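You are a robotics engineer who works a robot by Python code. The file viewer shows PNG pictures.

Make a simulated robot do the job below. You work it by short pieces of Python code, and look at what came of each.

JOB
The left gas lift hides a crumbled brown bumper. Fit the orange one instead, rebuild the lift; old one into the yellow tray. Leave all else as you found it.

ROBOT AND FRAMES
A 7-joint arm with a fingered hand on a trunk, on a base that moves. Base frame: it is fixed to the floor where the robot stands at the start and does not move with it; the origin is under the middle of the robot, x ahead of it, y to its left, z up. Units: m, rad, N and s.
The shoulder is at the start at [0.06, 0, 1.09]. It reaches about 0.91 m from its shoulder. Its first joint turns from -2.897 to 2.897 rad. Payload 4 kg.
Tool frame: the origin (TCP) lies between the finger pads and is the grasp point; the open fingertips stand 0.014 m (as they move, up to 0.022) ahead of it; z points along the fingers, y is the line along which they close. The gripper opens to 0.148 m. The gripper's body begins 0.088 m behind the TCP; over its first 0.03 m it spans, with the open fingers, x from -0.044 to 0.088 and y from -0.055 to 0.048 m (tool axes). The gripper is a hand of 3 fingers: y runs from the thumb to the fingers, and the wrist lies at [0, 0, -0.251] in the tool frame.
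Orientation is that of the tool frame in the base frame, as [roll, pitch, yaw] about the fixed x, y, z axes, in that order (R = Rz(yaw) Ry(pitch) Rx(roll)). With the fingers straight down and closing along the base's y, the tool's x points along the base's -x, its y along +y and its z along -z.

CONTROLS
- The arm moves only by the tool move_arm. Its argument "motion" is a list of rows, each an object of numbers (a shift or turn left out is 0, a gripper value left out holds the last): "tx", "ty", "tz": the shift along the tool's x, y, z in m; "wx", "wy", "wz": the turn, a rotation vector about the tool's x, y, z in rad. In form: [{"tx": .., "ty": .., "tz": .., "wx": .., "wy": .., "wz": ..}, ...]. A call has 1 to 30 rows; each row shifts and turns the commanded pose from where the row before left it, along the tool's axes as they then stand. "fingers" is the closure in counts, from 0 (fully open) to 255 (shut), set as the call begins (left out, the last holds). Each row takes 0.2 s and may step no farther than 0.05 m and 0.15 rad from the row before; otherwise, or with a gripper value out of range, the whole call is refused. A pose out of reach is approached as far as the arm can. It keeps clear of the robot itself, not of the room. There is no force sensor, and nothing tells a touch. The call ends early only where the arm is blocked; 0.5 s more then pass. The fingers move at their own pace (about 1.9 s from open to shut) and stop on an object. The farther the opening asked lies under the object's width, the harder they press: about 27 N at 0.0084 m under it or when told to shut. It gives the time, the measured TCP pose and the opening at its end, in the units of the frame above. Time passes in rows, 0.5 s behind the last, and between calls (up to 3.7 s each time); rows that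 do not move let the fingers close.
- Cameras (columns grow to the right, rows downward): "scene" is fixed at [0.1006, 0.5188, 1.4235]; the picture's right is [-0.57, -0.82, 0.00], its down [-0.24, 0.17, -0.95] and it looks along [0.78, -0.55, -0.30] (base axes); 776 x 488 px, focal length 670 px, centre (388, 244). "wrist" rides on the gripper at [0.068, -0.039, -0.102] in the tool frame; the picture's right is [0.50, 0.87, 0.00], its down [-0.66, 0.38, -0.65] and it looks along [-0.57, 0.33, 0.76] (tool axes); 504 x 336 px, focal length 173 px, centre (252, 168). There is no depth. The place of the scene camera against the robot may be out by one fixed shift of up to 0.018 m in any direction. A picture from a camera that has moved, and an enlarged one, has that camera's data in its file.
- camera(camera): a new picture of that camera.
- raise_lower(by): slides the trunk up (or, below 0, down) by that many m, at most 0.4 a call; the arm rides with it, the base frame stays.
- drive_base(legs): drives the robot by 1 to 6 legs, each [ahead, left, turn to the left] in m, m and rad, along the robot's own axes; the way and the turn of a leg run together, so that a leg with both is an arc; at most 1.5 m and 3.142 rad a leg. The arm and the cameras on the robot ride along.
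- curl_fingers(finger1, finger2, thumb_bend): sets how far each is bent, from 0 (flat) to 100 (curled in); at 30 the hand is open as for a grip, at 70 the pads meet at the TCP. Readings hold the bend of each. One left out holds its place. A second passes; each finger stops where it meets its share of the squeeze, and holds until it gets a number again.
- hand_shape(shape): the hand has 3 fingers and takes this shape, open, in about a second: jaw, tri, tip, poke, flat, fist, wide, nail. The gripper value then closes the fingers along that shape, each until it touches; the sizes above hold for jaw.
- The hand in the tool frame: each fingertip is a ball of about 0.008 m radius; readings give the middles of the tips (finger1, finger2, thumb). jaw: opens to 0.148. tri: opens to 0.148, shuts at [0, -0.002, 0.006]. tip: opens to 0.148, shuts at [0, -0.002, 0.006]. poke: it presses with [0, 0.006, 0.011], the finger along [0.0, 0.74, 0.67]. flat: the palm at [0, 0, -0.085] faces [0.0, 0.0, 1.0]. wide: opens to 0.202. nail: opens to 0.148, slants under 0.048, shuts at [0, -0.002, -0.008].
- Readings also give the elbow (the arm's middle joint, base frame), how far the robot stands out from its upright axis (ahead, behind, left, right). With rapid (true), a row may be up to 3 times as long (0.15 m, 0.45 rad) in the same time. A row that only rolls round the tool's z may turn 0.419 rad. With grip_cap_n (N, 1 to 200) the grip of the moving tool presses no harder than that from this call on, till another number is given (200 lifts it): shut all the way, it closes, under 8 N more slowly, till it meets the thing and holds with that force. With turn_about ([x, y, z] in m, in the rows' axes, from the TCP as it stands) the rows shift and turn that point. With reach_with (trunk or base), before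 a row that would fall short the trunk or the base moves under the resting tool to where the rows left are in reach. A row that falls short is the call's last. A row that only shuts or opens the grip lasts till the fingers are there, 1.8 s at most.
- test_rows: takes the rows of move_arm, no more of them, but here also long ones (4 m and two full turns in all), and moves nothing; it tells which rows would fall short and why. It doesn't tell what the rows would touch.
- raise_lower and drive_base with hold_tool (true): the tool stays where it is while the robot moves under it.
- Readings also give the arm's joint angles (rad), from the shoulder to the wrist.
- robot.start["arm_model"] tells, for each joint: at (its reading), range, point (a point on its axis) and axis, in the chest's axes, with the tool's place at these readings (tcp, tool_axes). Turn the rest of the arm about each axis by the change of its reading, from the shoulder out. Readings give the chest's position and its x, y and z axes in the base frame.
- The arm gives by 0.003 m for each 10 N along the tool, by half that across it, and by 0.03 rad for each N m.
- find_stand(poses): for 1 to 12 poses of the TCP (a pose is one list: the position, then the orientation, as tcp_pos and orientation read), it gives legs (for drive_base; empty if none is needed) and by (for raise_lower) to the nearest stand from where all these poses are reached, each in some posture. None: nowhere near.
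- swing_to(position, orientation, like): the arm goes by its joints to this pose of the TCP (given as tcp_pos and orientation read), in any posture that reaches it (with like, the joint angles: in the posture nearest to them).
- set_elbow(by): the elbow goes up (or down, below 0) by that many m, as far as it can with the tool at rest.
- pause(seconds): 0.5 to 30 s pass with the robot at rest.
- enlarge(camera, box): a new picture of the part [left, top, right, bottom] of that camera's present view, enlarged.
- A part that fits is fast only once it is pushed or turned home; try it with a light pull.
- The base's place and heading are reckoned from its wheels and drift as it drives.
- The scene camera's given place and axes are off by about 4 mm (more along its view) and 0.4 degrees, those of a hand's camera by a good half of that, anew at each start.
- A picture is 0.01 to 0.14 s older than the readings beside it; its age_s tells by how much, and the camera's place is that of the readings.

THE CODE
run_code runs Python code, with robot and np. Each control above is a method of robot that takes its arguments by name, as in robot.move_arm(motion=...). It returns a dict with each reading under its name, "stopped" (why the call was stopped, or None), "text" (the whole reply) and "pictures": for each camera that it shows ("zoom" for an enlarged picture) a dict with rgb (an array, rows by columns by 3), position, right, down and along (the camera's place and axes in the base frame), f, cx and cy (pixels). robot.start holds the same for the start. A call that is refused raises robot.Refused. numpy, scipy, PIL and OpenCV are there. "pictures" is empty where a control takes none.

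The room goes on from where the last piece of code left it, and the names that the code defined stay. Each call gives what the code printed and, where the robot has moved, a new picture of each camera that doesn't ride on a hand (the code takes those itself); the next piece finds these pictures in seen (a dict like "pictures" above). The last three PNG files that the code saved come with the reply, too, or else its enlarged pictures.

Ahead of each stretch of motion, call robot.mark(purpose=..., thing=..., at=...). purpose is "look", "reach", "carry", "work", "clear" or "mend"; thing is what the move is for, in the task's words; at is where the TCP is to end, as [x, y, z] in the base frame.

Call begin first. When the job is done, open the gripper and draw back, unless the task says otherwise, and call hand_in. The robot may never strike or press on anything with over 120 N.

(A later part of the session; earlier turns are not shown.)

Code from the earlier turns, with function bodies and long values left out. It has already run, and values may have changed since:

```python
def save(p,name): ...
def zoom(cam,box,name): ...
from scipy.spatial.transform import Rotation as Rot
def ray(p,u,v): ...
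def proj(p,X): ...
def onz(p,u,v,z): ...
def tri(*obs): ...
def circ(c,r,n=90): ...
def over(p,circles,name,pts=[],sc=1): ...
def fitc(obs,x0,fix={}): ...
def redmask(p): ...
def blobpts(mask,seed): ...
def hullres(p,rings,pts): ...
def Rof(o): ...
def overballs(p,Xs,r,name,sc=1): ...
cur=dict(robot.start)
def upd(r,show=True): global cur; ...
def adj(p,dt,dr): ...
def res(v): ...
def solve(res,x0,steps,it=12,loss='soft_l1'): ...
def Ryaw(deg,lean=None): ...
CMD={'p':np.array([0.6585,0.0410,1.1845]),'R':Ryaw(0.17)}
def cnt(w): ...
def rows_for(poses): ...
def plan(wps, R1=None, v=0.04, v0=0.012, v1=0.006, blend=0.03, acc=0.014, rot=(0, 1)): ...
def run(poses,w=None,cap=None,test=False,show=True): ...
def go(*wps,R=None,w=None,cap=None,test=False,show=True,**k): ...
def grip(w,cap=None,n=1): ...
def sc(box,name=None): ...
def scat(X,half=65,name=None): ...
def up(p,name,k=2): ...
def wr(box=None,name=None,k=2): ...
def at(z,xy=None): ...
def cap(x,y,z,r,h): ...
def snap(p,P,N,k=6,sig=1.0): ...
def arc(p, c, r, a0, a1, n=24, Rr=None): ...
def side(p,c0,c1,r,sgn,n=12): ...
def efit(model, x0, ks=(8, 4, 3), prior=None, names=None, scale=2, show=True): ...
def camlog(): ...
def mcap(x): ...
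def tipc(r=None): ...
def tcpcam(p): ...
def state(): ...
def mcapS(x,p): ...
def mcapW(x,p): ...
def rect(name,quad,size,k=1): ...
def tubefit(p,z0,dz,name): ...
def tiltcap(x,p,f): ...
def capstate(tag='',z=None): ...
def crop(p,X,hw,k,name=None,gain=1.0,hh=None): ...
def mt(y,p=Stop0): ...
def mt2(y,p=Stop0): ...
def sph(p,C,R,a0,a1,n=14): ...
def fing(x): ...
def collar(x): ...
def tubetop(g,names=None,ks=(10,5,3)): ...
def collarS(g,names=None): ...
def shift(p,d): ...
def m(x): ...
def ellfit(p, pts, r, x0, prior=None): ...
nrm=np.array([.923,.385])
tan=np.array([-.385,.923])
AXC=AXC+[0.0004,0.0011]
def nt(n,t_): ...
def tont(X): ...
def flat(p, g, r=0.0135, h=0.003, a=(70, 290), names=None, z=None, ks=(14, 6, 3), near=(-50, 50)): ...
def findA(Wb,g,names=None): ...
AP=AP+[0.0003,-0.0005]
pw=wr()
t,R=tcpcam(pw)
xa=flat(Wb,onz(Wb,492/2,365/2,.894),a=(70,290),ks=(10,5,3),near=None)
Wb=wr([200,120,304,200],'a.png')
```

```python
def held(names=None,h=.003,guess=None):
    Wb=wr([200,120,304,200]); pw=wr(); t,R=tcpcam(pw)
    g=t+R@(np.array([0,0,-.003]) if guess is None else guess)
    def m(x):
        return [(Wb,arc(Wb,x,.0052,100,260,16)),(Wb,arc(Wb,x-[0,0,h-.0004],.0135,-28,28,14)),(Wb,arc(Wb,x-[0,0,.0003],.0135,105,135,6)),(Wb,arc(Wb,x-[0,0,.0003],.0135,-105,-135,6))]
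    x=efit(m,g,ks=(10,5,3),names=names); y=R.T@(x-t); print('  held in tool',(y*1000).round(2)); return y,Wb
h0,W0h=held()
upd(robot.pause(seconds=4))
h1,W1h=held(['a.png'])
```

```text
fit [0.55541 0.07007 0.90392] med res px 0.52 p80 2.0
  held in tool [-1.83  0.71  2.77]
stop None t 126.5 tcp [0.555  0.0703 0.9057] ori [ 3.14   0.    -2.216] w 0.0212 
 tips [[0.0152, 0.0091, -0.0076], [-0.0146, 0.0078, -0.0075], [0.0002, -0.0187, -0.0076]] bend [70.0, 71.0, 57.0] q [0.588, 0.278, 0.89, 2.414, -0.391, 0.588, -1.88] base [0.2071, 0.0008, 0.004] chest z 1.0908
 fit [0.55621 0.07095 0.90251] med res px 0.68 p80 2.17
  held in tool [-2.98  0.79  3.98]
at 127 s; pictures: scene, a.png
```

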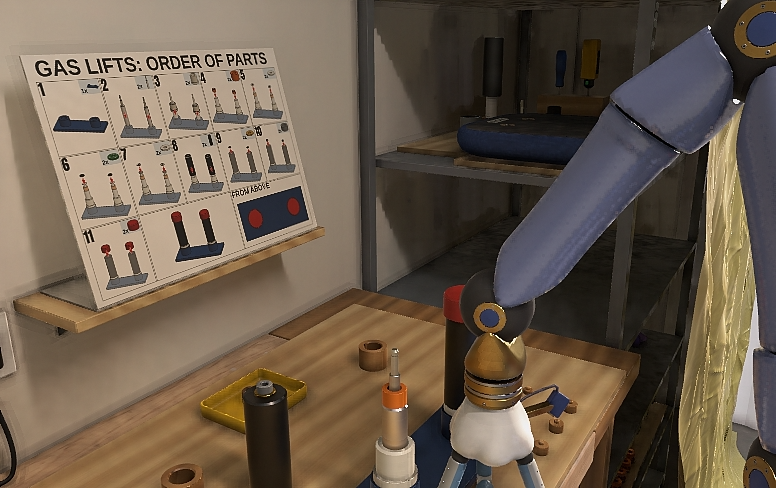

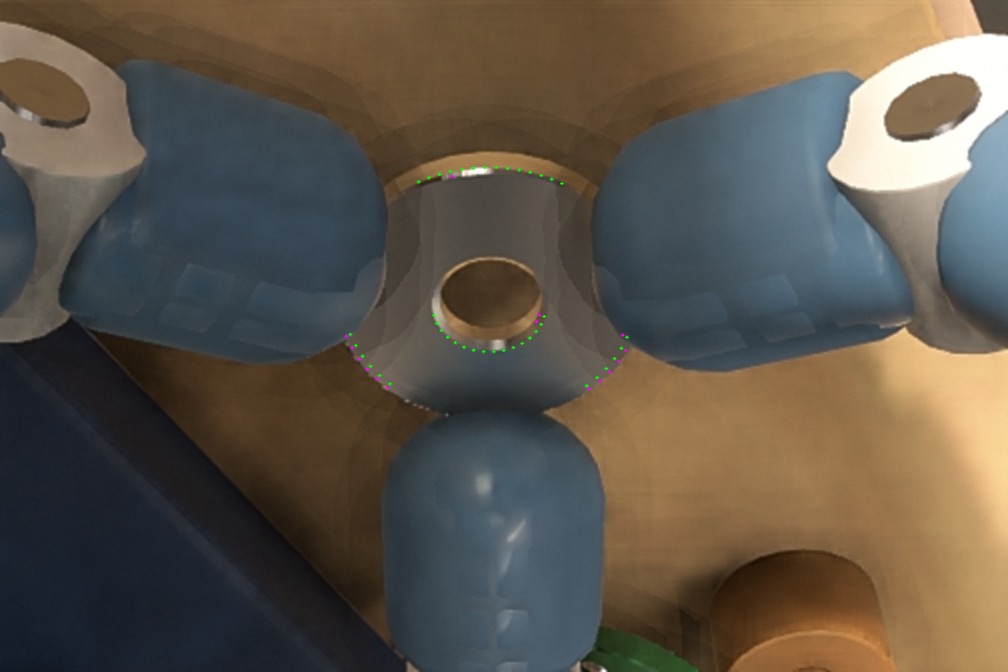

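```python
robot.mark(purpose='carry',thing='lower washer',at=list(at(1.072,AXC)))
go(at(1.135,AP),at(1.128,AXC),at(1.106,AXC),R=Ryaw(45),rot=(.3,.9),blend=[.03,.014],v=.032,v0=.008,v1=.003,acc=.009)
state(); Sa=scat(at(1.10),65); crop(Sa,at(1.102),200,3,'a.png',gain=1.3,hh=130); Wb=wr([200,105,304,200],'b.png')
```

```text
stop None t 129.6 tcp [0.6296 0.1437 1.1038] ori [-3.141e+00  2.000e-03 -2.360e+00] w 0.0205 
 tips [[0.0145, 0.0073, -0.0096], [-0.0146, 0.0078, -0.0075], [0.0002, -0.0187, -0.0076]] bend [71.0, 71.0, 57.0] q [0.689, 0.248, 1.237, 1.782, -0.244, 1.285, -1.742] base [0.2071, 0.0008, 0.004] chest z 1.091
 meas-cmd mm [ 1.2  1.4 -2.2] rot mrad [ 1.  -1.8 -3.8]
 tcp(cam) [0.6302 0.1431 1.105 ] -cmd [ 1.8  0.8 -1. ] rot [-0.5 -0.6 -3.9] | tip centre tool [-0.2 -1.5 -8.2] r 17.2 world [0.6314 0.1421 1.1133]
at 130 s; pictures: scene, a.png, b.png
```

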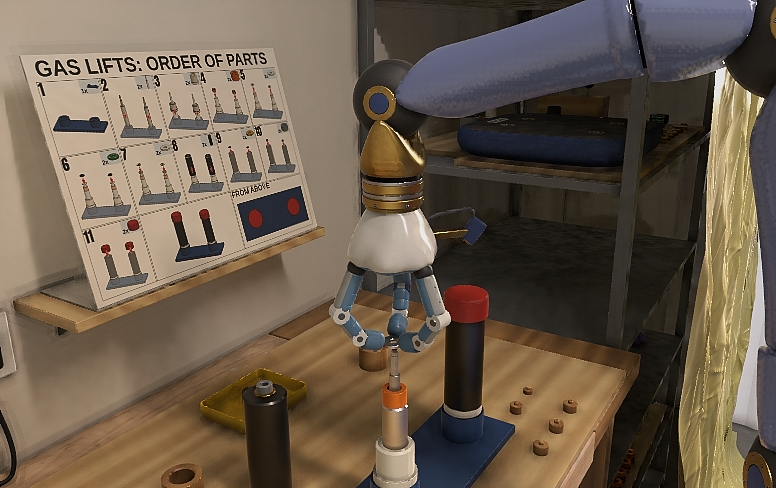

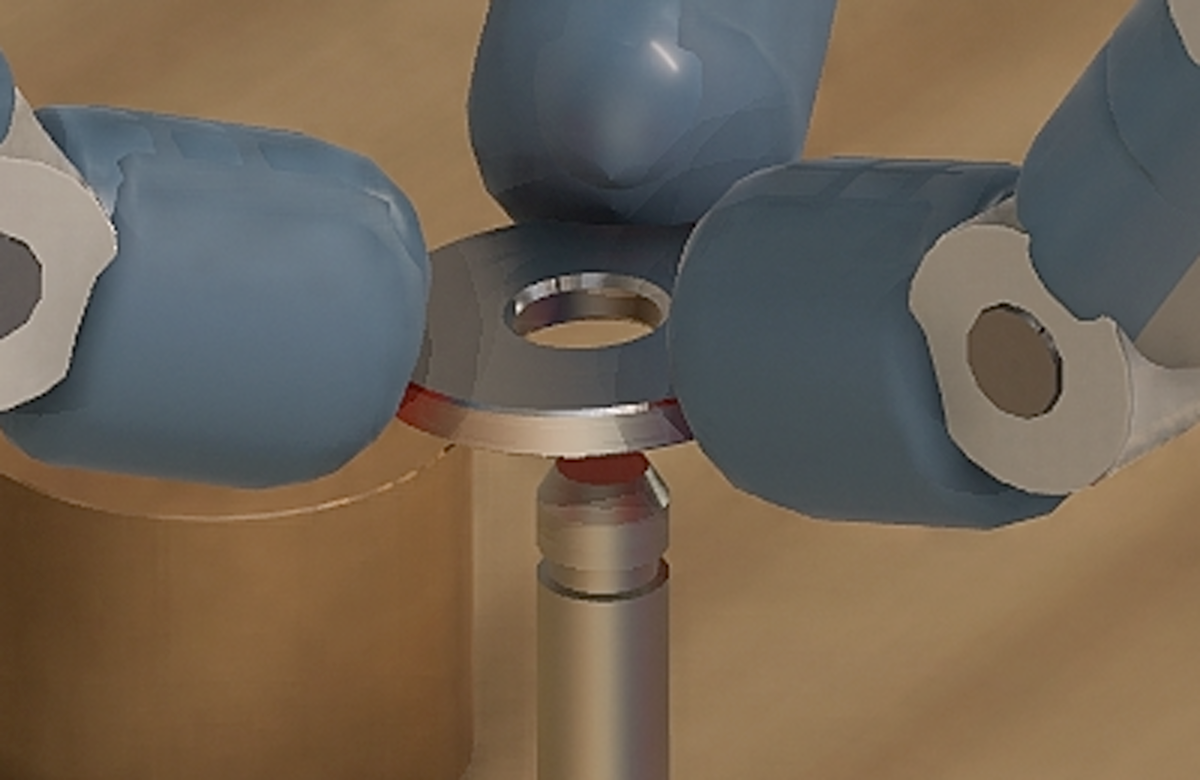

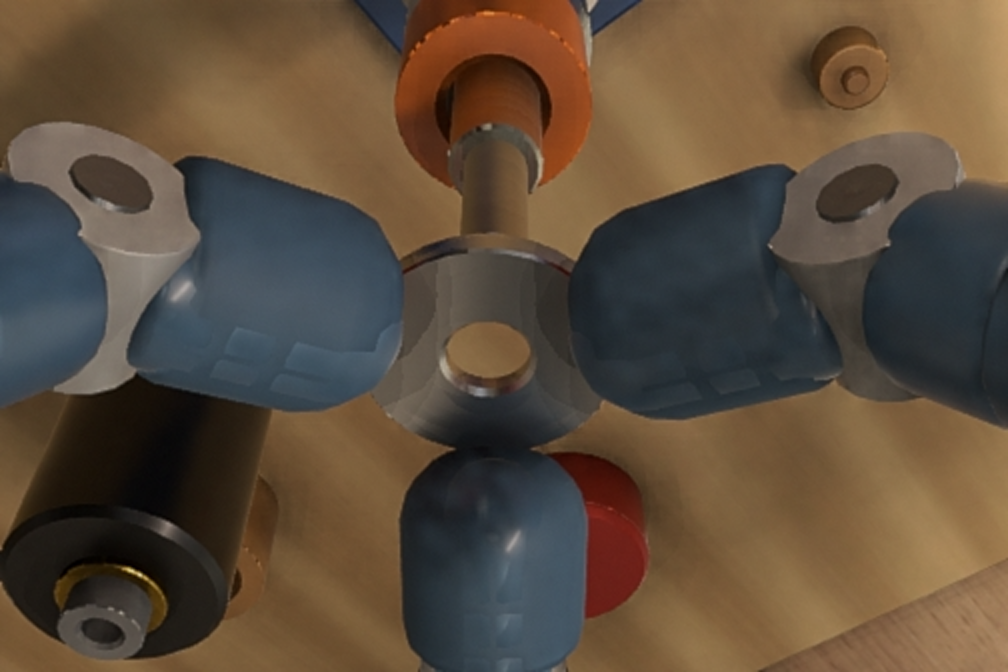

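```python
XW=AXC+[-0.0011,-0.0003]
go(at(1.102,XW),at(1.088,XW),v=.004,v0=.003,v1=.004,blend=.002)
state(); Sa=scat(at(1.09),65); crop(Sa,at(1.088),200,3,'a.png',gain=1.3,hh=130); Wb=wr([200,105,304,200],'b.png')
```

```text
stop None t 131.1 tcp [0.6297 0.1434 1.0879] ori [-3.141e+00  2.000e-03 -2.360e+00] w 0.0209 
 tips [[0.0154, 0.0089, -0.0077], [-0.0146, 0.0078, -0.0075], [0.0002, -0.0187, -0.0076]] bend [71.0, 71.0, 57.0] q [0.682, 0.258, 1.225, 1.831, -0.258, 1.23, -1.731] base [0.2071, 0.0008, 0.004] chest z 1.091
 meas-cmd mm [ 2.4  1.4 -0.1] rot mrad [ 1.  -1.8 -3.8]
 tcp(cam) [0.629  0.1421 1.0866] -cmd [ 1.7  0.1 -1.4] rot [ 1.  -0.9 -3.1] | tip centre tool [ 0.7 -1.  -7.6] r 17.7 world [0.6291 0.1408 1.0942]
at 131 s; pictures: scene, a.png, b.png
```

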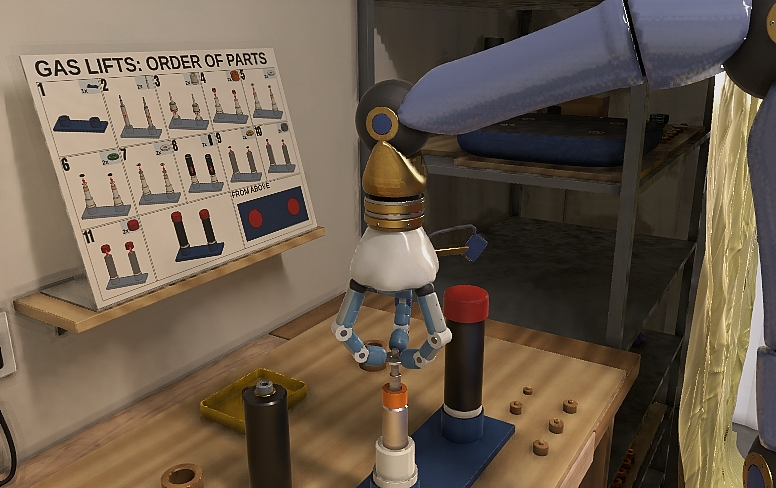

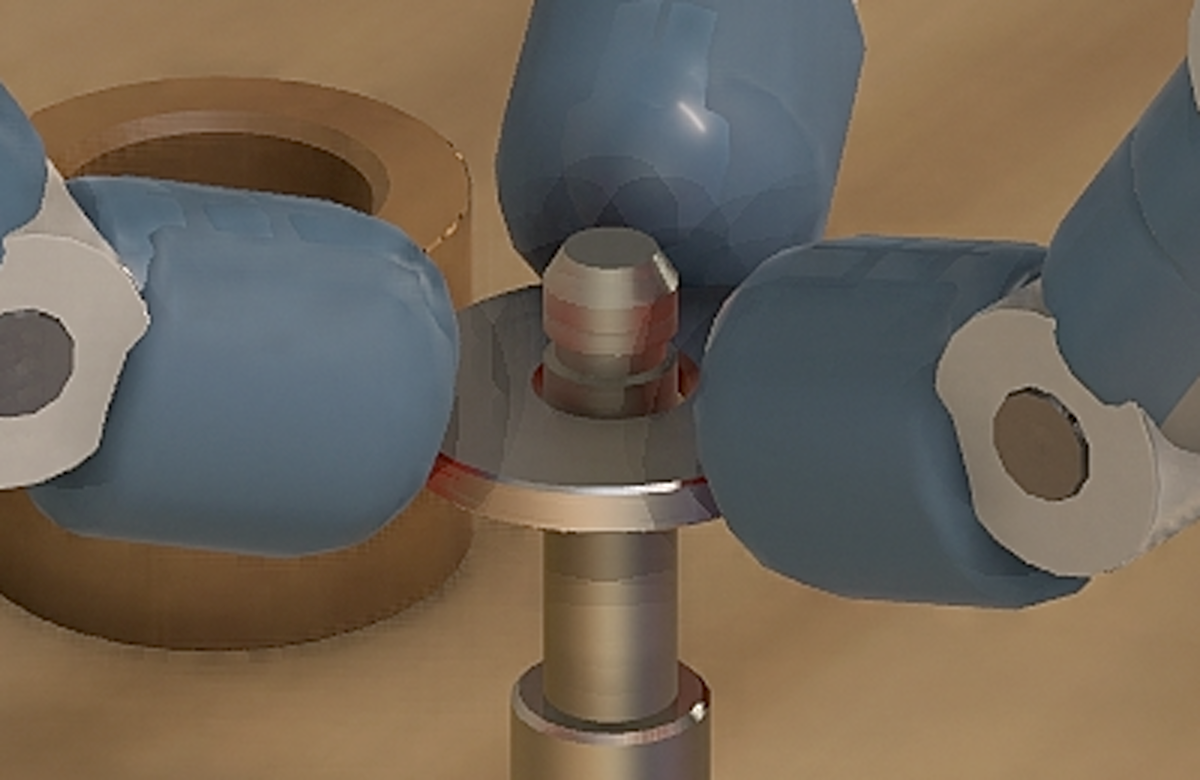

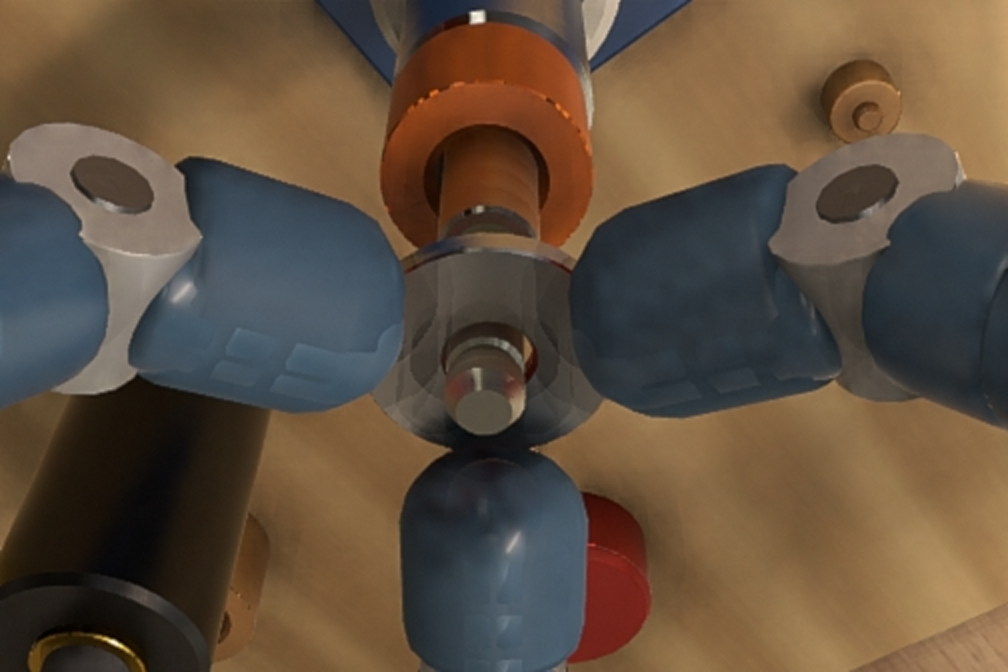

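```python
go(at(1.0712,XW),v=.006,v0=.004,v1=.002)
robot.mark(purpose='clear',thing='lower washer',at=list(at(1.125,XW)))
grip(0.042,cap=25)
Sa=scat(at(1.075),65); crop(Sa,at(1.072),200,3,'a.png',gain=1.3,hh=130)
go(at(1.128,XW),at(1.13,[0.555,0.133]),blend=.018,v0=.008,v1=.015)
robot.mark(purpose='mend',thing='upper washer leaning on the bearing',at=[0.559,0.133,0.92])
upd(robot.hand_shape(shape='poke'),False)
RB=Ryaw(45,np.radians(-10)*np.r_[tan,0]); print('tool z',RB[:,2].round(3))
B0=np.array([0.5585,0.1318])
print(go(at(1.06,[0.535,0.125]),at(0.985,B0-nrm*.008),at(0.94,B0),R=RB,rot=(0,.5),blend=[.03,.02],test=True))
Sb=scat(at(1.06),70,'b.png')
```

```text
stop None t 132.1 tcp [0.6291 0.1422 1.0691] ori [-3.141e+00  2.000e-03 -2.360e+00] w 0.0208 
 tips [[0.015, 0.0086, -0.0088], [-0.0163, 0.0067, -0.0087], [0.0002, -0.0187, -0.0076]] bend [70.0, 71.0, 57.0] q [0.66, 0.283, 1.206, 1.866, -0.284, 1.185, -1.709] base [0.2071, 0.0008, 0.004] chest z 1.091
 meas-cmd mm [ 1.8  0.2 -2.1] rot mrad [ 1.  -1.8 -3.8]
stop None t 133.3 tcp [0.6289 0.1422 1.0693] ori [-3.141e+00  2.000e-03 -2.360e+00] w 0.0454 
 tips [[0.0253, 0.0136, -0.0083], [-0.0251, 0.0148, -0.0083], [0.0002, -0.0295, -0.0071]] bend [63.0, 63.0, 51.0] q [0.66, 0.281, 1.206, 1.866, -0.284, 1.185, -1.709] base [0.2071, 0.0008, 0.004] chest z 1.091
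 meas-cmd mm [ 1.6  0.2 -1.9] rot mrad [ 1.  -1.8 -3.8]
stop None t 134.8 tcp [0.5554 0.1328 1.13  ] ori [-3.139  0.006 -2.36 ] w 0.0405 
 tips [[0.0253, 0.0136, -0.0083], [-0.0251, 0.0148, -0.0083], [0.0002, -0.0295, -0.0071]] bend [63.0, 63.0, 51.0] q [0.857, -0.316, 1.051, 1.957, 0.283, 1.349, -2.241] base [0.2071, 0.0009, 0.004] chest z 1.0907
 meas-cmd mm [ 0.4 -0.2  0. ] rot mrad [ 2.4 -6.1 -3.8]
tool z [ 0.16   0.067 -0.985]
every row is in reach
fingertips at the last pose, as now bent (base frame): [[0.539, 0.125, 0.967], [0.56, 0.148, 0.972], [0.56, 0.134, 0.934]]
at 136 s; pictures: scene, a.png, b.png
```

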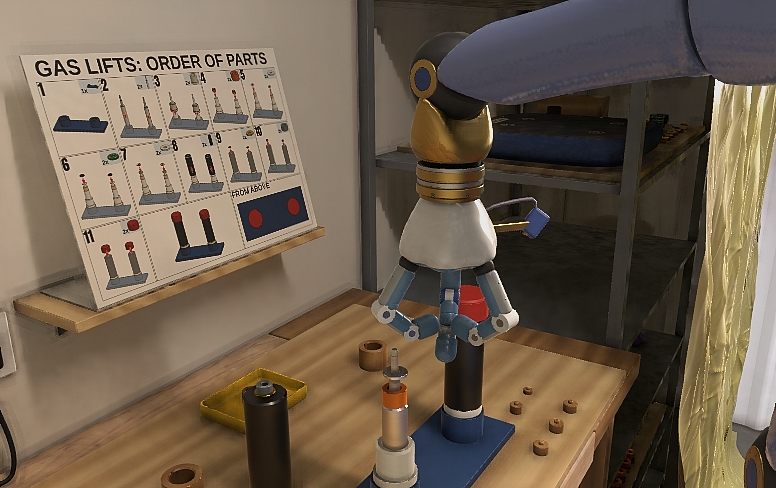

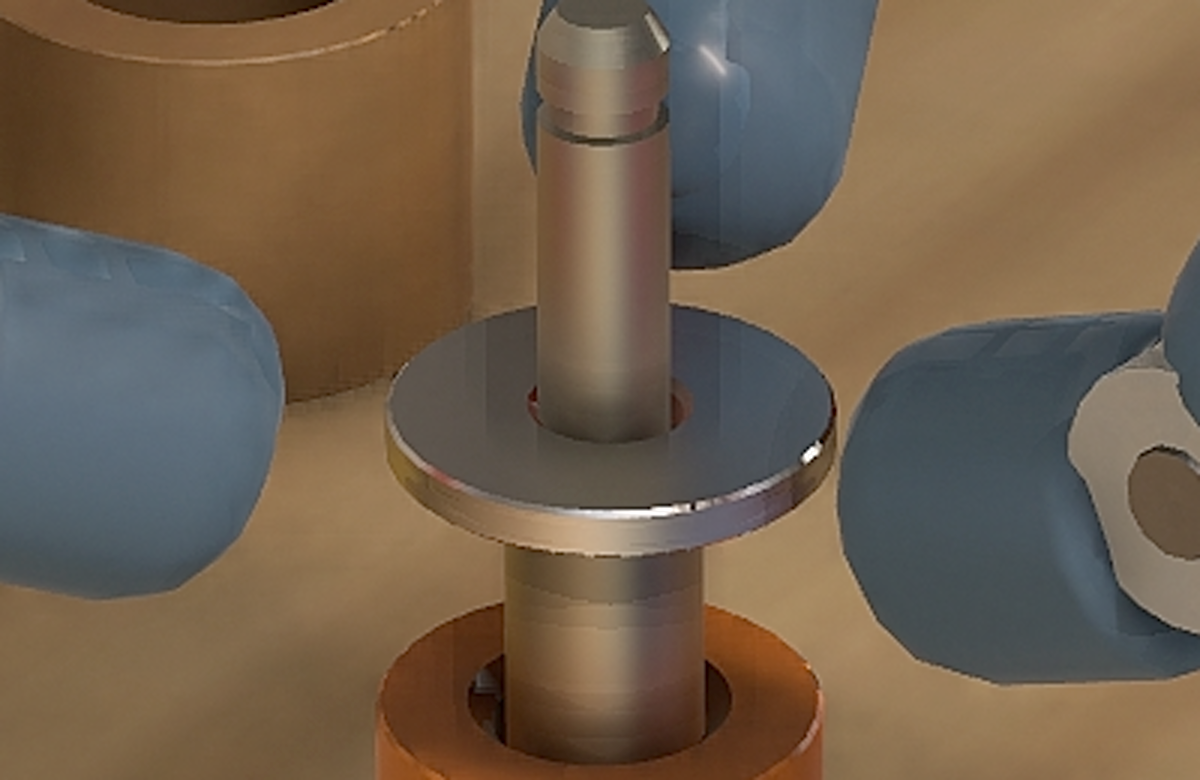

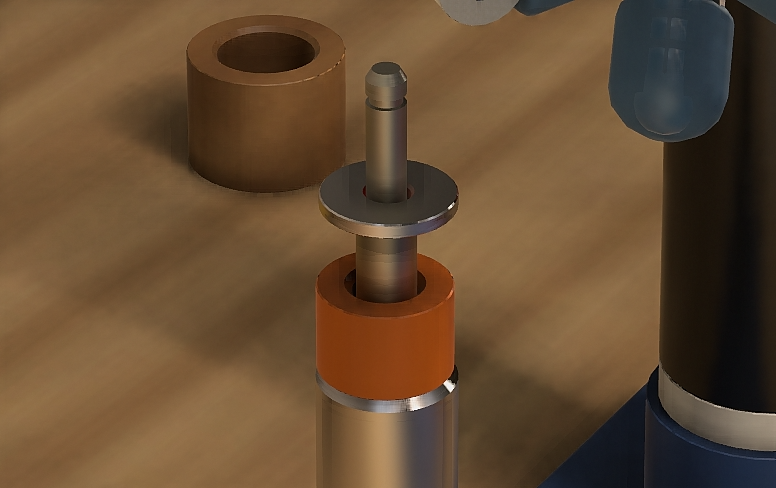

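```python
go(at(1.06,[0.535,0.125]),at(0.985,B0-nrm*.008),at(0.94,B0),R=RB,rot=(0,.5),blend=[.03,.02],v0=.012,v1=.004)
state(); Wb=wr([205,95,299,175],'a.png'); Sa=scat(at(1.0,[0.58,0.135]),130,'b.png')
```

```text
stop None t 138.4 tcp [0.5615 0.1324 0.9399] ori [-3.076  0.161 -2.354] w 0.0001 
 tips [[0.0162, 0.0105, -0.0323], [-0.0174, 0.01, -0.0321], [-0.0002, 0.0, 0.0054]] bend [78.0, 78.0, 90.0] q [0.618, 0.112, 1.082, 2.443, -0.239, 0.482, -1.693] base [0.207, 0.0008, 0.004] chest z 1.0906
 meas-cmd mm [ 3.   0.6 -0.1] rot mrad [ 0.7  1.2 -3. ]
 tcp(cam) [0.56   0.1327 0.9393] -cmd [ 1.5  0.9 -0.7] rot [-0.6 -0.1 -4.5] | tip centre tool [ -0.7  18.9 -19.7] r 18.9 world [0.5442 0.1453 0.9575]
at 138 s; pictures: scene, a.png, b.png
```

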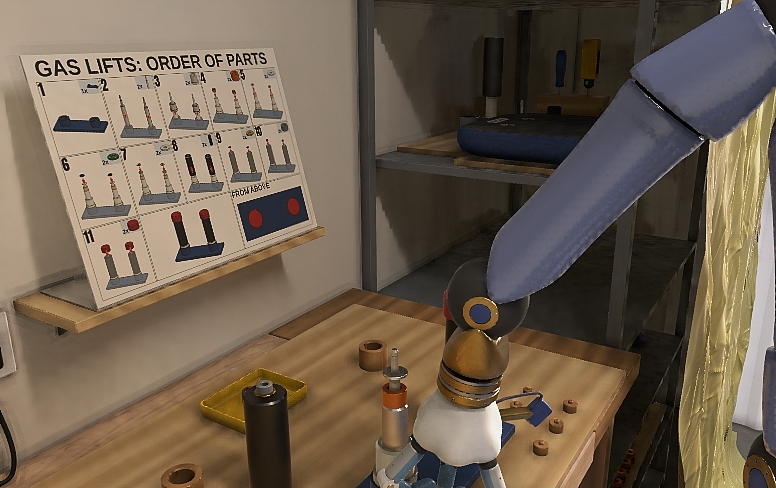

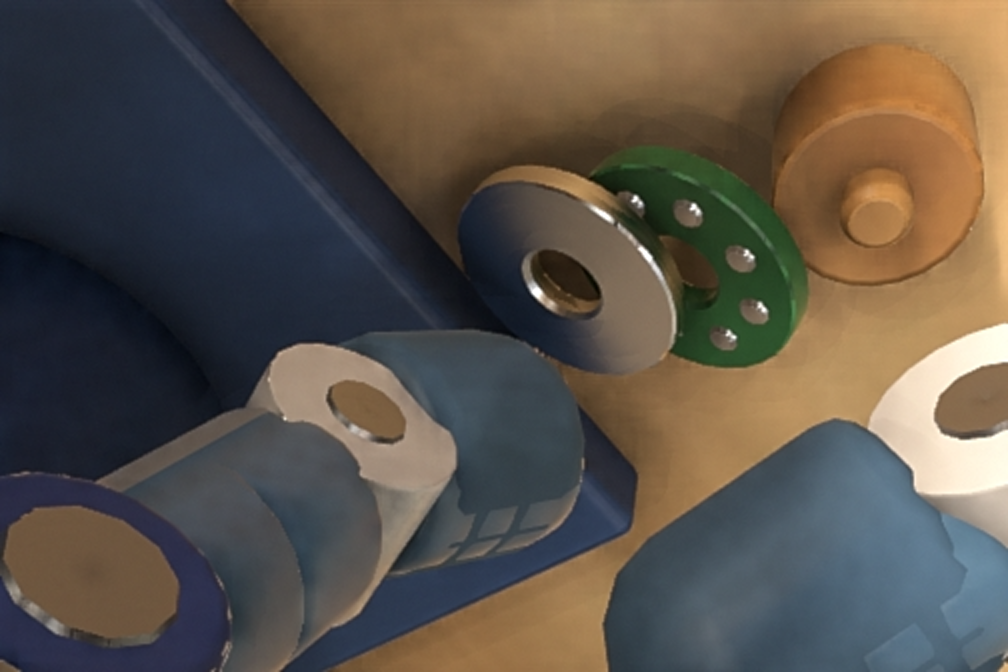

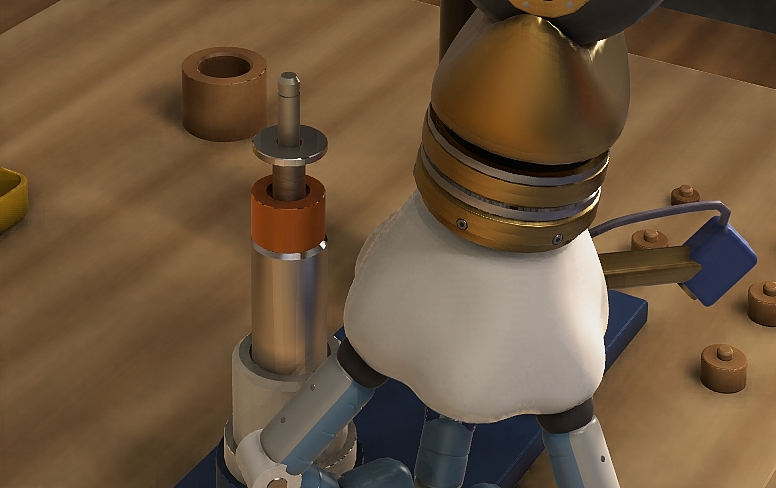

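```python
pw=wr(); t,R=tcpcam(pw)
def tilted(p,x0,arcs,r=.0133,names=None,ks=(8,4,3)):
    def m(x):
        Rr=Rot.from_rotvec([x[3],x[4],0]).as_matrix(); return [(p,arc(p,x[:3],rr,a0,a1,14,Rr=Rr)) for rr,a0,a1 in arcs]
    return efit(m,x0,ks=ks,names=names)
pB=np.array([(459,240),(470,200),(505,182),(560,188),(610,220),(655,270),(678,320),(665,358),(620,374),(570,365),(520,335),(478,290)])/2
xB,e=ellfit(Wb,pB,.0133,np.r_[onz(Wb,562/2,283/2,.903),-0.107,.47]); print('B',xB.round(4),e,tont(xB))
ball=t+R@np.array([0,0,.0057]); print('ball',ball.round(4),tont(ball),'rel',((xB[:3]-ball)*1000).round(1))
print('hole via z',onz(Wb,562/2,283/2,.9035).round(4))
print('plate top edge',tont(onz(Wb,160/2,0,.9025)),tont(onz(Wb,470/2,325/2,.9025)),'foot',tont(onz(Wb,228/2,0,.8915)),'peg',tont(onz(Wb,876/2,221/2,.9067)))
```

```text
B [ 0.5582  0.1334  0.9019 -0.1222  0.4592] 0.6453902507285615 [ 0.032  -0.0075]
ball [0.561  0.133  0.9337] [ 0.0344 -0.0089] rel [ -2.7   0.4 -31.8]
hole via z [0.5581 0.1323 0.9035]
plate top edge [ 0.0453 -0.0541] [ 0.0438 -0.0092] foot [ 0.0459 -0.0486] peg [0.0003 0.0009]
at 138 s; pictures: none, as the robot has not moved
```

```python
B1=CMD['p'][:2]-nrm*0.0005
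go(at(0.9155,B1),v=.008,v0=.006,v1=.002)
state(); Wb=wr([205,105,299,185],'a.png')
go(at(0.913,B1-tan*.014-nrm*.0005),v=.004,v0=.003,v1=.003)
state(); Wb=wr([205,105,299,185],'b.png')
```

```text
stop None t 139.7 tcp [0.5593 0.1314 0.915 ] ori [-3.074  0.162 -2.352] w 0.0001 
 tips [[0.0162, 0.0105, -0.0323], [-0.0174, 0.01, -0.0321], [-0.0002, 0.0, 0.0054]] bend [78.0, 78.0, 90.0] q [0.461, 0.204, 0.944, 2.47, -0.457, 0.412, -1.484] base [0.2071, 0.0008, 0.004] chest z 1.0906
 meas-cmd mm [ 1.3 -0.2 -0.5] rot mrad [ 0.1 -0.9 -1.3]
 tcp(cam) [0.5595 0.1318 0.9137] -cmd [ 1.5  0.2 -1.8] rot [-0.9 -1.3 -3.9] | tip centre tool [ -0.7  18.9 -19.7] r 18.9 world [0.5436 0.1445 0.9319]
stop None t 141.0 tcp [0.5651 0.1179 0.9126] ori [-3.072  0.162 -2.355] w 0.0001 
 tips [[0.0162, 0.0105, -0.0323], [-0.0174, 0.01, -0.0321], [-0.0002, 0.0, 0.0054]] bend [78.0, 78.0, 90.0] q [0.508, 0.211, 0.939, 2.475, -0.459, 0.398, -1.534] base [0.2071, 0.0008, 0.004] chest z 1.0906
 meas-cmd mm [ 2.1 -0.6 -0.4] rot mrad [-1.3 -2.3 -4.6]
 tcp(cam) [0.5658 0.1179 0.9131] -cmd [ 2.9 -0.6  0.1] rot [ 2.4 -1.1 -4.7] | tip centre tool [ -0.7  18.9 -19.7] r 18.9 world [0.55   0.1305 0.9314]
at 141 s; pictures: scene, a.png, b.png
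```

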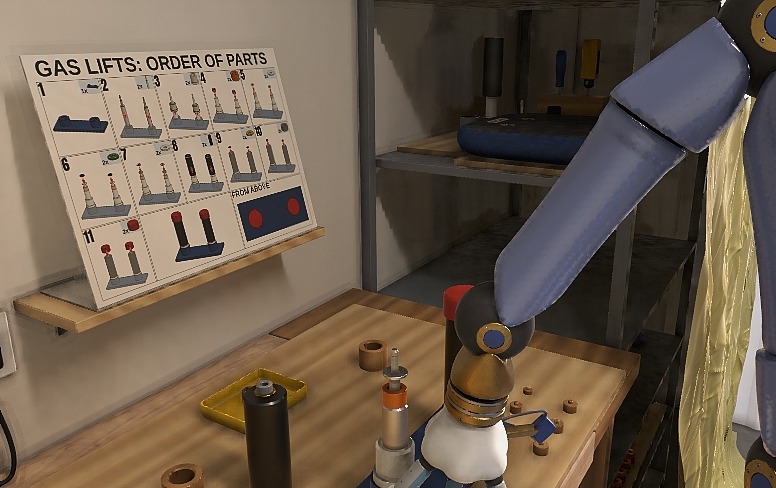

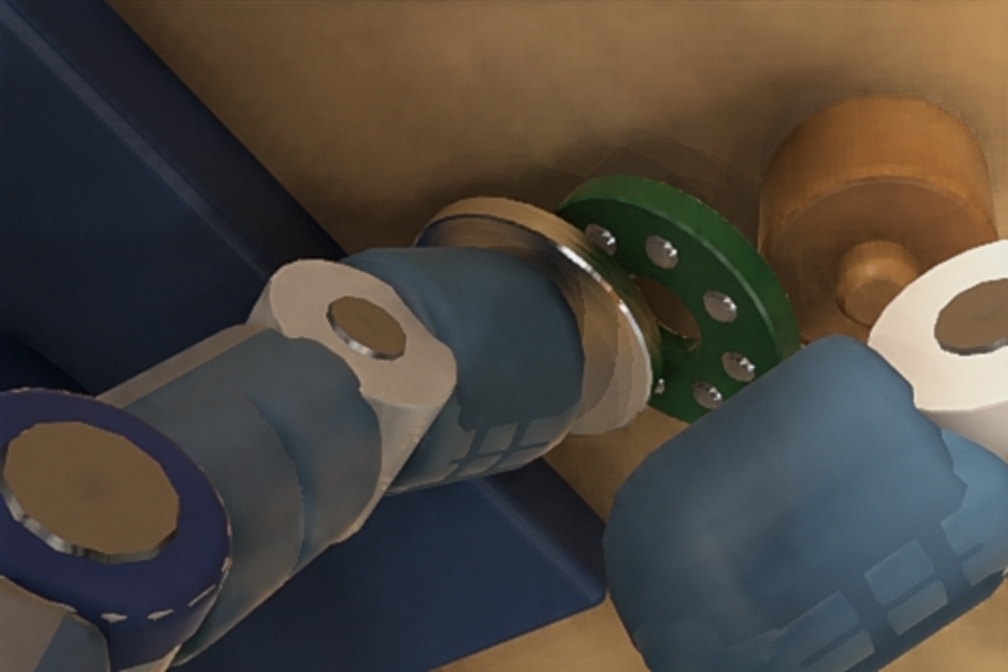

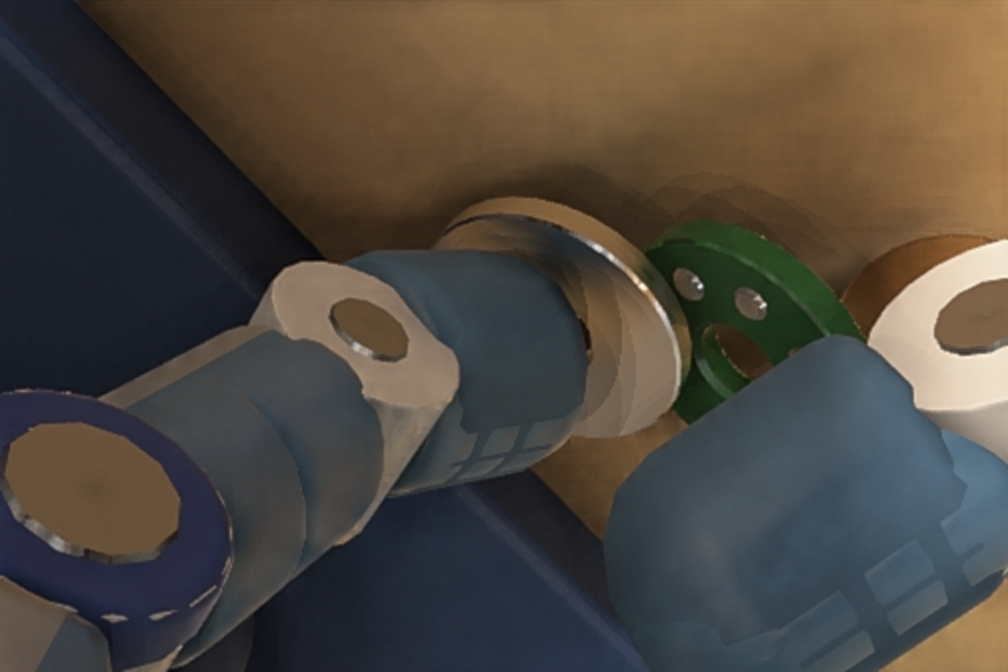

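```python
go(at(0.9095,B1-tan*.022-nrm*.0015),at(0.9080,B1-tan*.034-nrm*.003),v=.004,v0=.003,v1=.003,blend=.004)
state(); Wb=wr([195,105,329,215],'a.png')
```

```text
stop None t 142.5 tcp [0.5698 0.0995 0.9084] ori [-3.075  0.164 -2.356] w 0.0001 
 tips [[0.0162, 0.0105, -0.0323], [-0.0174, 0.01, -0.0321], [-0.0001, 0.0019, 0.0051]] bend [78.0, 78.0, 91.0] q [0.574, 0.223, 0.93, 2.484, -0.463, 0.38, -1.604] base [0.2071, 0.0008, 0.004] chest z 1.0906
 meas-cmd mm [1.4 0.4 0.4] rot mrad [ 2.2 -1.6 -5.2]
 tcp(cam) [0.5711 0.0985 0.9088] -cmd [ 2.7 -0.6  0.8] rot [-0.3 -1.7 -6.8] | tip centre tool [ -0.8  23.  -19.8] r 21.1 world [0.5524 0.1141 0.9268]
at 143 s; pictures: scene, a.png
```

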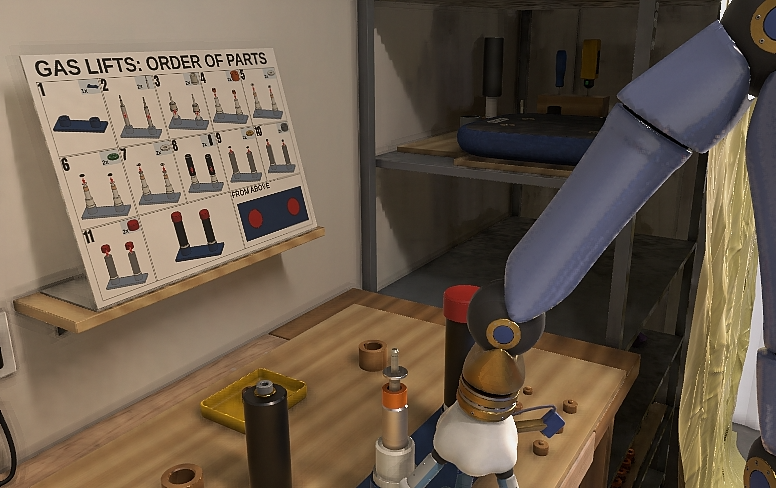

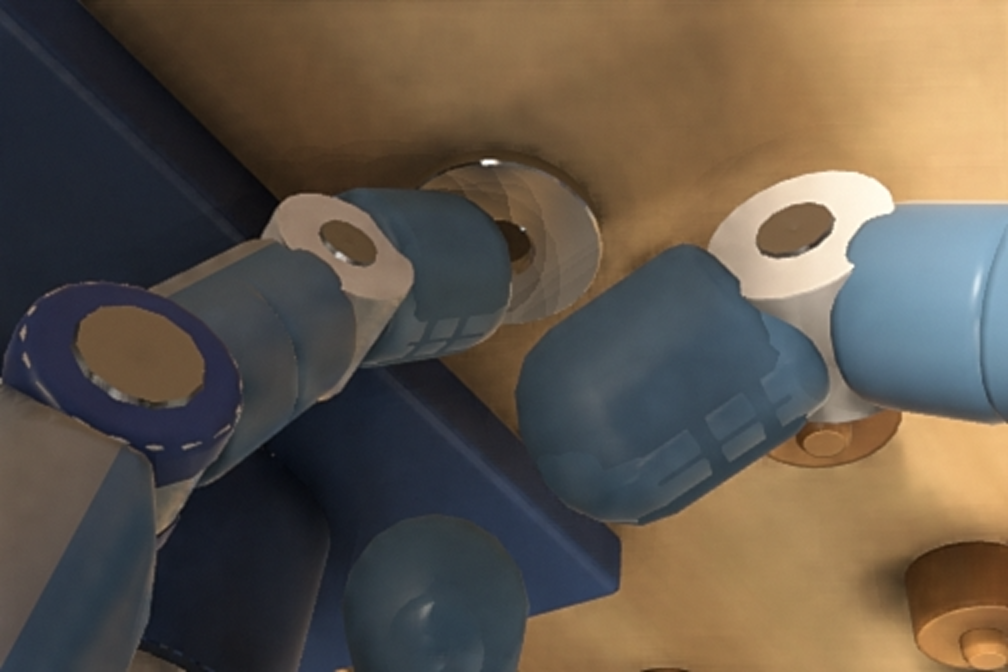

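```python
xb=onz(Wb,500/2,241/2,.8945); print(tont(xb),tont(cur['tcp_pos']))
off=CMD['p'][:2]-xb[:2]; off=off-nrm*.003; SP2=nt(0.002,-0.120)
robot.mark(purpose='mend',thing='upper washer',at=list(at(0.9085,SP2+off)))
go(at(0.9083,nt(0.012,-0.075)+off),at(0.9083,SP2+off),R=Ryaw(50,np.radians(-4)*np.r_[tan,0]),rot=(.3,.95),v=.011,v0=.003,v1=.004,acc=.004,blend=.02)
state(); Wb=wr([175,90,329,215],'a.png')
```

```text
[ 0.0252 -0.0416] [ 0.0296 -0.0432]
stop None t 145.3 tcp [0.5756 0.0178 0.9089] ori [-3.113  0.064 -2.274] w 0.0001 
 tips [[0.0162, 0.0105, -0.0323], [-0.0174, 0.01, -0.0321], [0.0005, 0.0012, 0.006]] bend [78.0, 78.0, 91.0] q [0.902, 0.295, 1.012, 2.421, -0.449, 0.538, -1.97] base [0.2071, 0.0008, 0.004] chest z 1.0906
 meas-cmd mm [1.2 1.2 0.6] rot mrad [ 3.8  1.4 -5.8]
 tcp(cam) [0.5771 0.0166 0.911 ] -cmd [ 2.7 -0.   2.7] rot [ 4.3  0.4 -4.5] | tip centre tool [ -0.8  21.2 -19.5] r 20.1 world [0.5602 0.0303 0.9298]
at 146 s; pictures: scene, a.png
```

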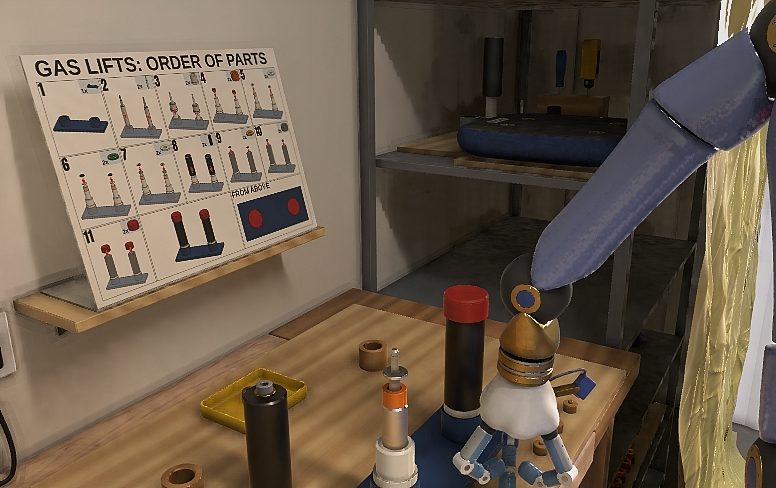

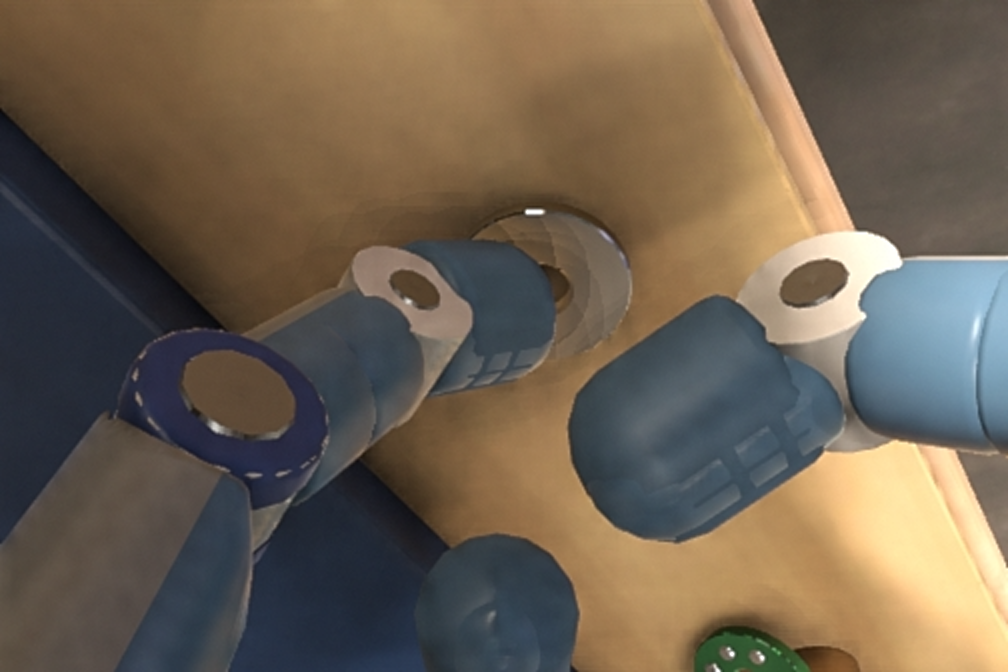

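```python
xb=onz(Wb,540/2,285/2,.8945); print('B',xb.round(4),tont(xb))
Wg=wr([255,190,325,245],'b.png'); G0=nt(0.019,-0.013)
robot.mark(purpose='mend',thing='green bearing',at=list(at(0.92,G0)))
RG=Ryaw(45,np.radians(-7)*np.r_[tan,0])
go(at(0.95,CMD['p']),at(0.955,nt(0.008,-0.04)),at(0.94,G0),R=RG,rot=(.2,.9),blend=[.02,.02],v0=.006,v1=.004)
state(); Wb=wr([205,95,299,175],'a.png')
```

```text
B [0.572  0.0163 0.8945] [-0.0004 -0.1209]
stop None t 148.2 tcp [0.5506 0.125  0.9379] ori [-3.097  0.113 -2.361] w 0.0001 
 tips [[0.0162, 0.0105, -0.0323], [-0.0174, 0.01, -0.0321], [-0.0004, 0.0004, 0.0054]] bend [78.0, 78.0, 89.0] q [0.766, 0.157, 1.239, 2.442, -0.302, 0.545, -1.637] base [0.2071, 0.0008, 0.004] chest z 1.0906
 meas-cmd mm [ 2.3  1.7 -2.1] rot mrad [ 1.5  1.4 -7.2]
 tcp(cam) [0.5502 0.1253 0.9389] -cmd [ 1.9  1.9 -1.1] rot [ 2.1  1.5 -7. ] | tip centre tool [ -0.7  19.7 -19.7] r 19.3 world [0.5348 0.1388 0.9577]
at 148 s; pictures: scene, b.png, a.png
```

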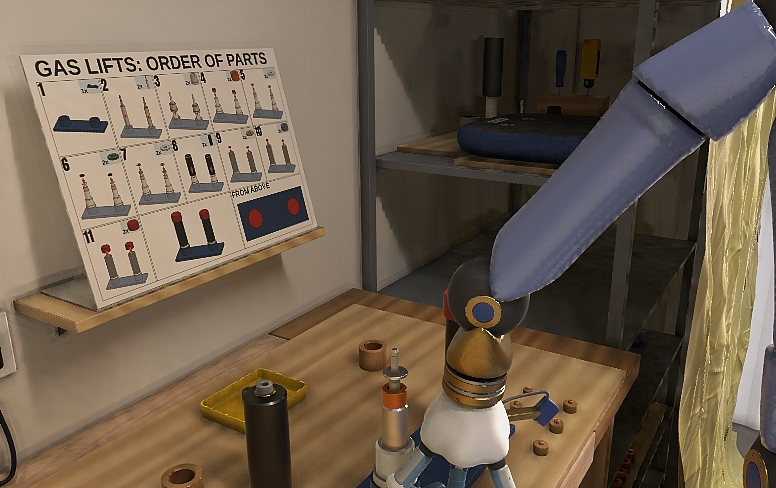

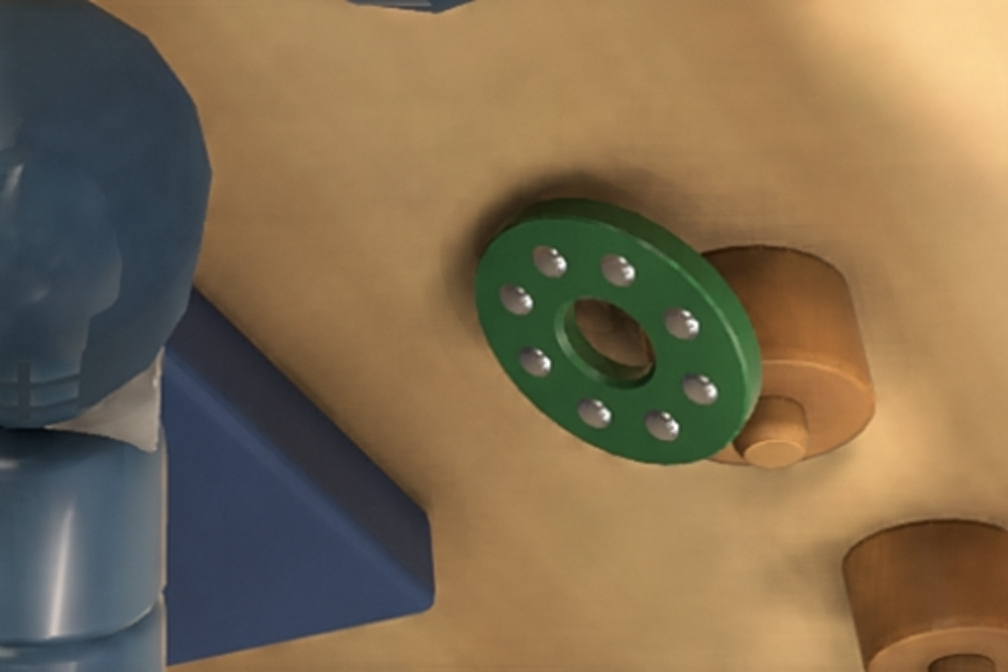

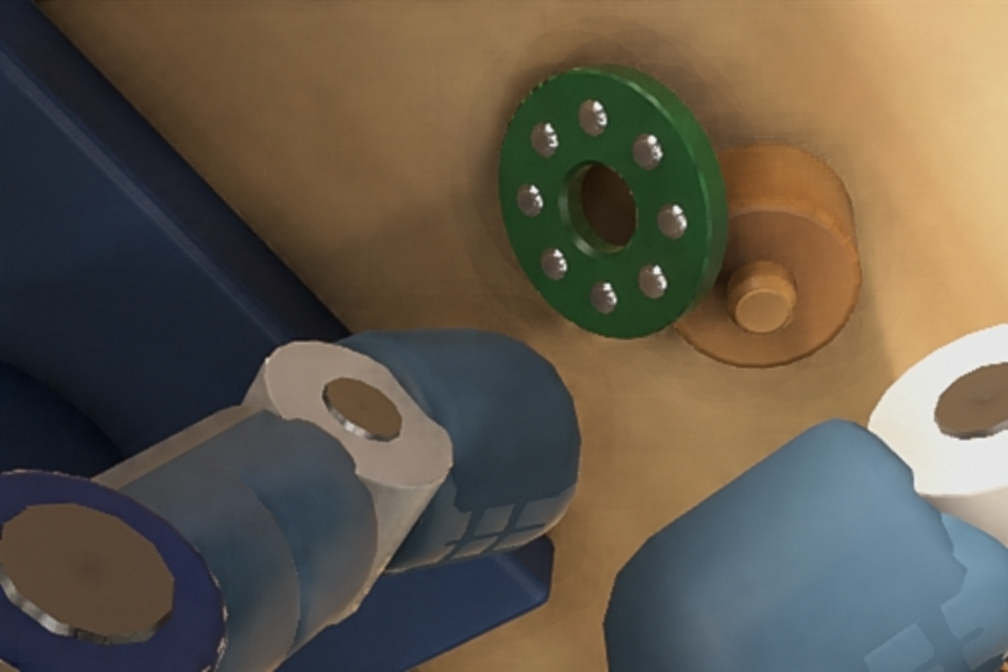

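```python
pw=wr(); t,R=tcpcam(pw)
pG=np.array([(499,180),(510,120),(545,80),(585,68),(640,85),(690,140),(712,210),(705,270),(675,320),(630,338),(585,330),(540,295),(510,240)])/2
xG,e=ellfit(Wb,pG,.0133,np.r_[onz(Wb,598/2,208/2,.903),0.3,.5]); n_=Rot.from_rotvec([xG[3],xG[4],0]).as_matrix()[:,2]
print('G',xG.round(4),e,tont(xG),'normal',n_.round(2),'nt',n_[:2]@nrm,n_[:2]@tan, tri((Wb,598/2,208/2),(Wg,604/2,340/2)))
ball=t+R@np.array([0,0,.0057]); print('ball',ball.round(4),tont(ball),'rel',((xG[:3]-ball)*1000).round(1),'peg',tont(onz(Wb,761/2,308/2,.9067)))
```

```text
G [0.5404 0.1155 0.9055 0.3091 0.5601] 0.2647573897580533 [ 0.0086 -0.0171] normal [ 0.52 -0.29  0.8 ] nt 0.3713303013431627 -0.46746398072901474 (array([0.54156704, 0.11636692, 0.904384  ]), [np.float64(0.0008672051089772024), np.float64(0.0008672051089771416)])
ball [0.5509 0.1255 0.9333] [ 0.0222 -0.0119] rel [-10.5 -10.  -27.8] peg [0.0013 0.001 ]
at 148 s; pictures: none, as the robot has not moved
```

```python
G1=CMD['p'][:2]+(xG[:2]+0.0055*n_[:2]-ball[:2])
go(at(0.927,G1),at(0.9175,G1),v=.008,v0=.006,v1=.002,blend=.006)
state(); Wb=wr([205,105,299,185],'b.png')
go(at(0.9115,G1-tan*.008+nrm*.001),at(0.9102,G1-tan*.018),v=.003,v0=.003,v1=.003,blend=.004)
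state(); Wb=wr([195,105,329,215],'a.png')
```

```text
stop None t 149.4 tcp [0.5422 0.1116 0.9178] ori [-3.097  0.115 -2.361] w 0.0001 
 tips [[0.0162, 0.0105, -0.0323], [-0.0174, 0.01, -0.0321], [-0.0004, 0.0004, 0.0054]] bend [78.0, 78.0, 89.0] q [0.705, 0.194, 1.145, 2.505, -0.403, 0.464, -1.574] base [0.2071, 0.0008, 0.004] chest z 1.0906
 meas-cmd mm [ 1.5 -0.1  0.3] rot mrad [ 2.9  0.  -7.2]
 tcp(cam) [0.5423 0.1124 0.9171] -cmd [ 1.6  0.7 -0.4] rot [ 4.1  1.5 -4. ] | tip centre tool [ -0.7  19.7 -19.7] r 19.3 world [0.5268 0.1259 0.9359]
stop None t 151.1 tcp [0.5497 0.0955 0.9106] ori [-3.097  0.115 -2.361] w 0.0001 
 tips [[0.0162, 0.0105, -0.0323], [-0.0174, 0.01, -0.0321], [-0.0004, 0.0004, 0.0054]] bend [78.0, 78.0, 90.0] q [0.714, 0.225, 1.091, 2.506, -0.457, 0.445, -1.588] base [0.2071, 0.0008, 0.004] chest z 1.0906
 meas-cmd mm [2.1 0.4 0.4] rot mrad [ 2.9  0.  -7.2]
 tcp(cam) [0.5511 0.095  0.909 ] -cmd [ 3.5 -0.1 -1.2] rot [ 4.3  1.1 -4.6] | tip centre tool [ -0.7  19.7 -19.7] r 19.3 world [0.5357 0.1085 0.9277]
at 151 s; pictures: scene, b.png, a.png
```

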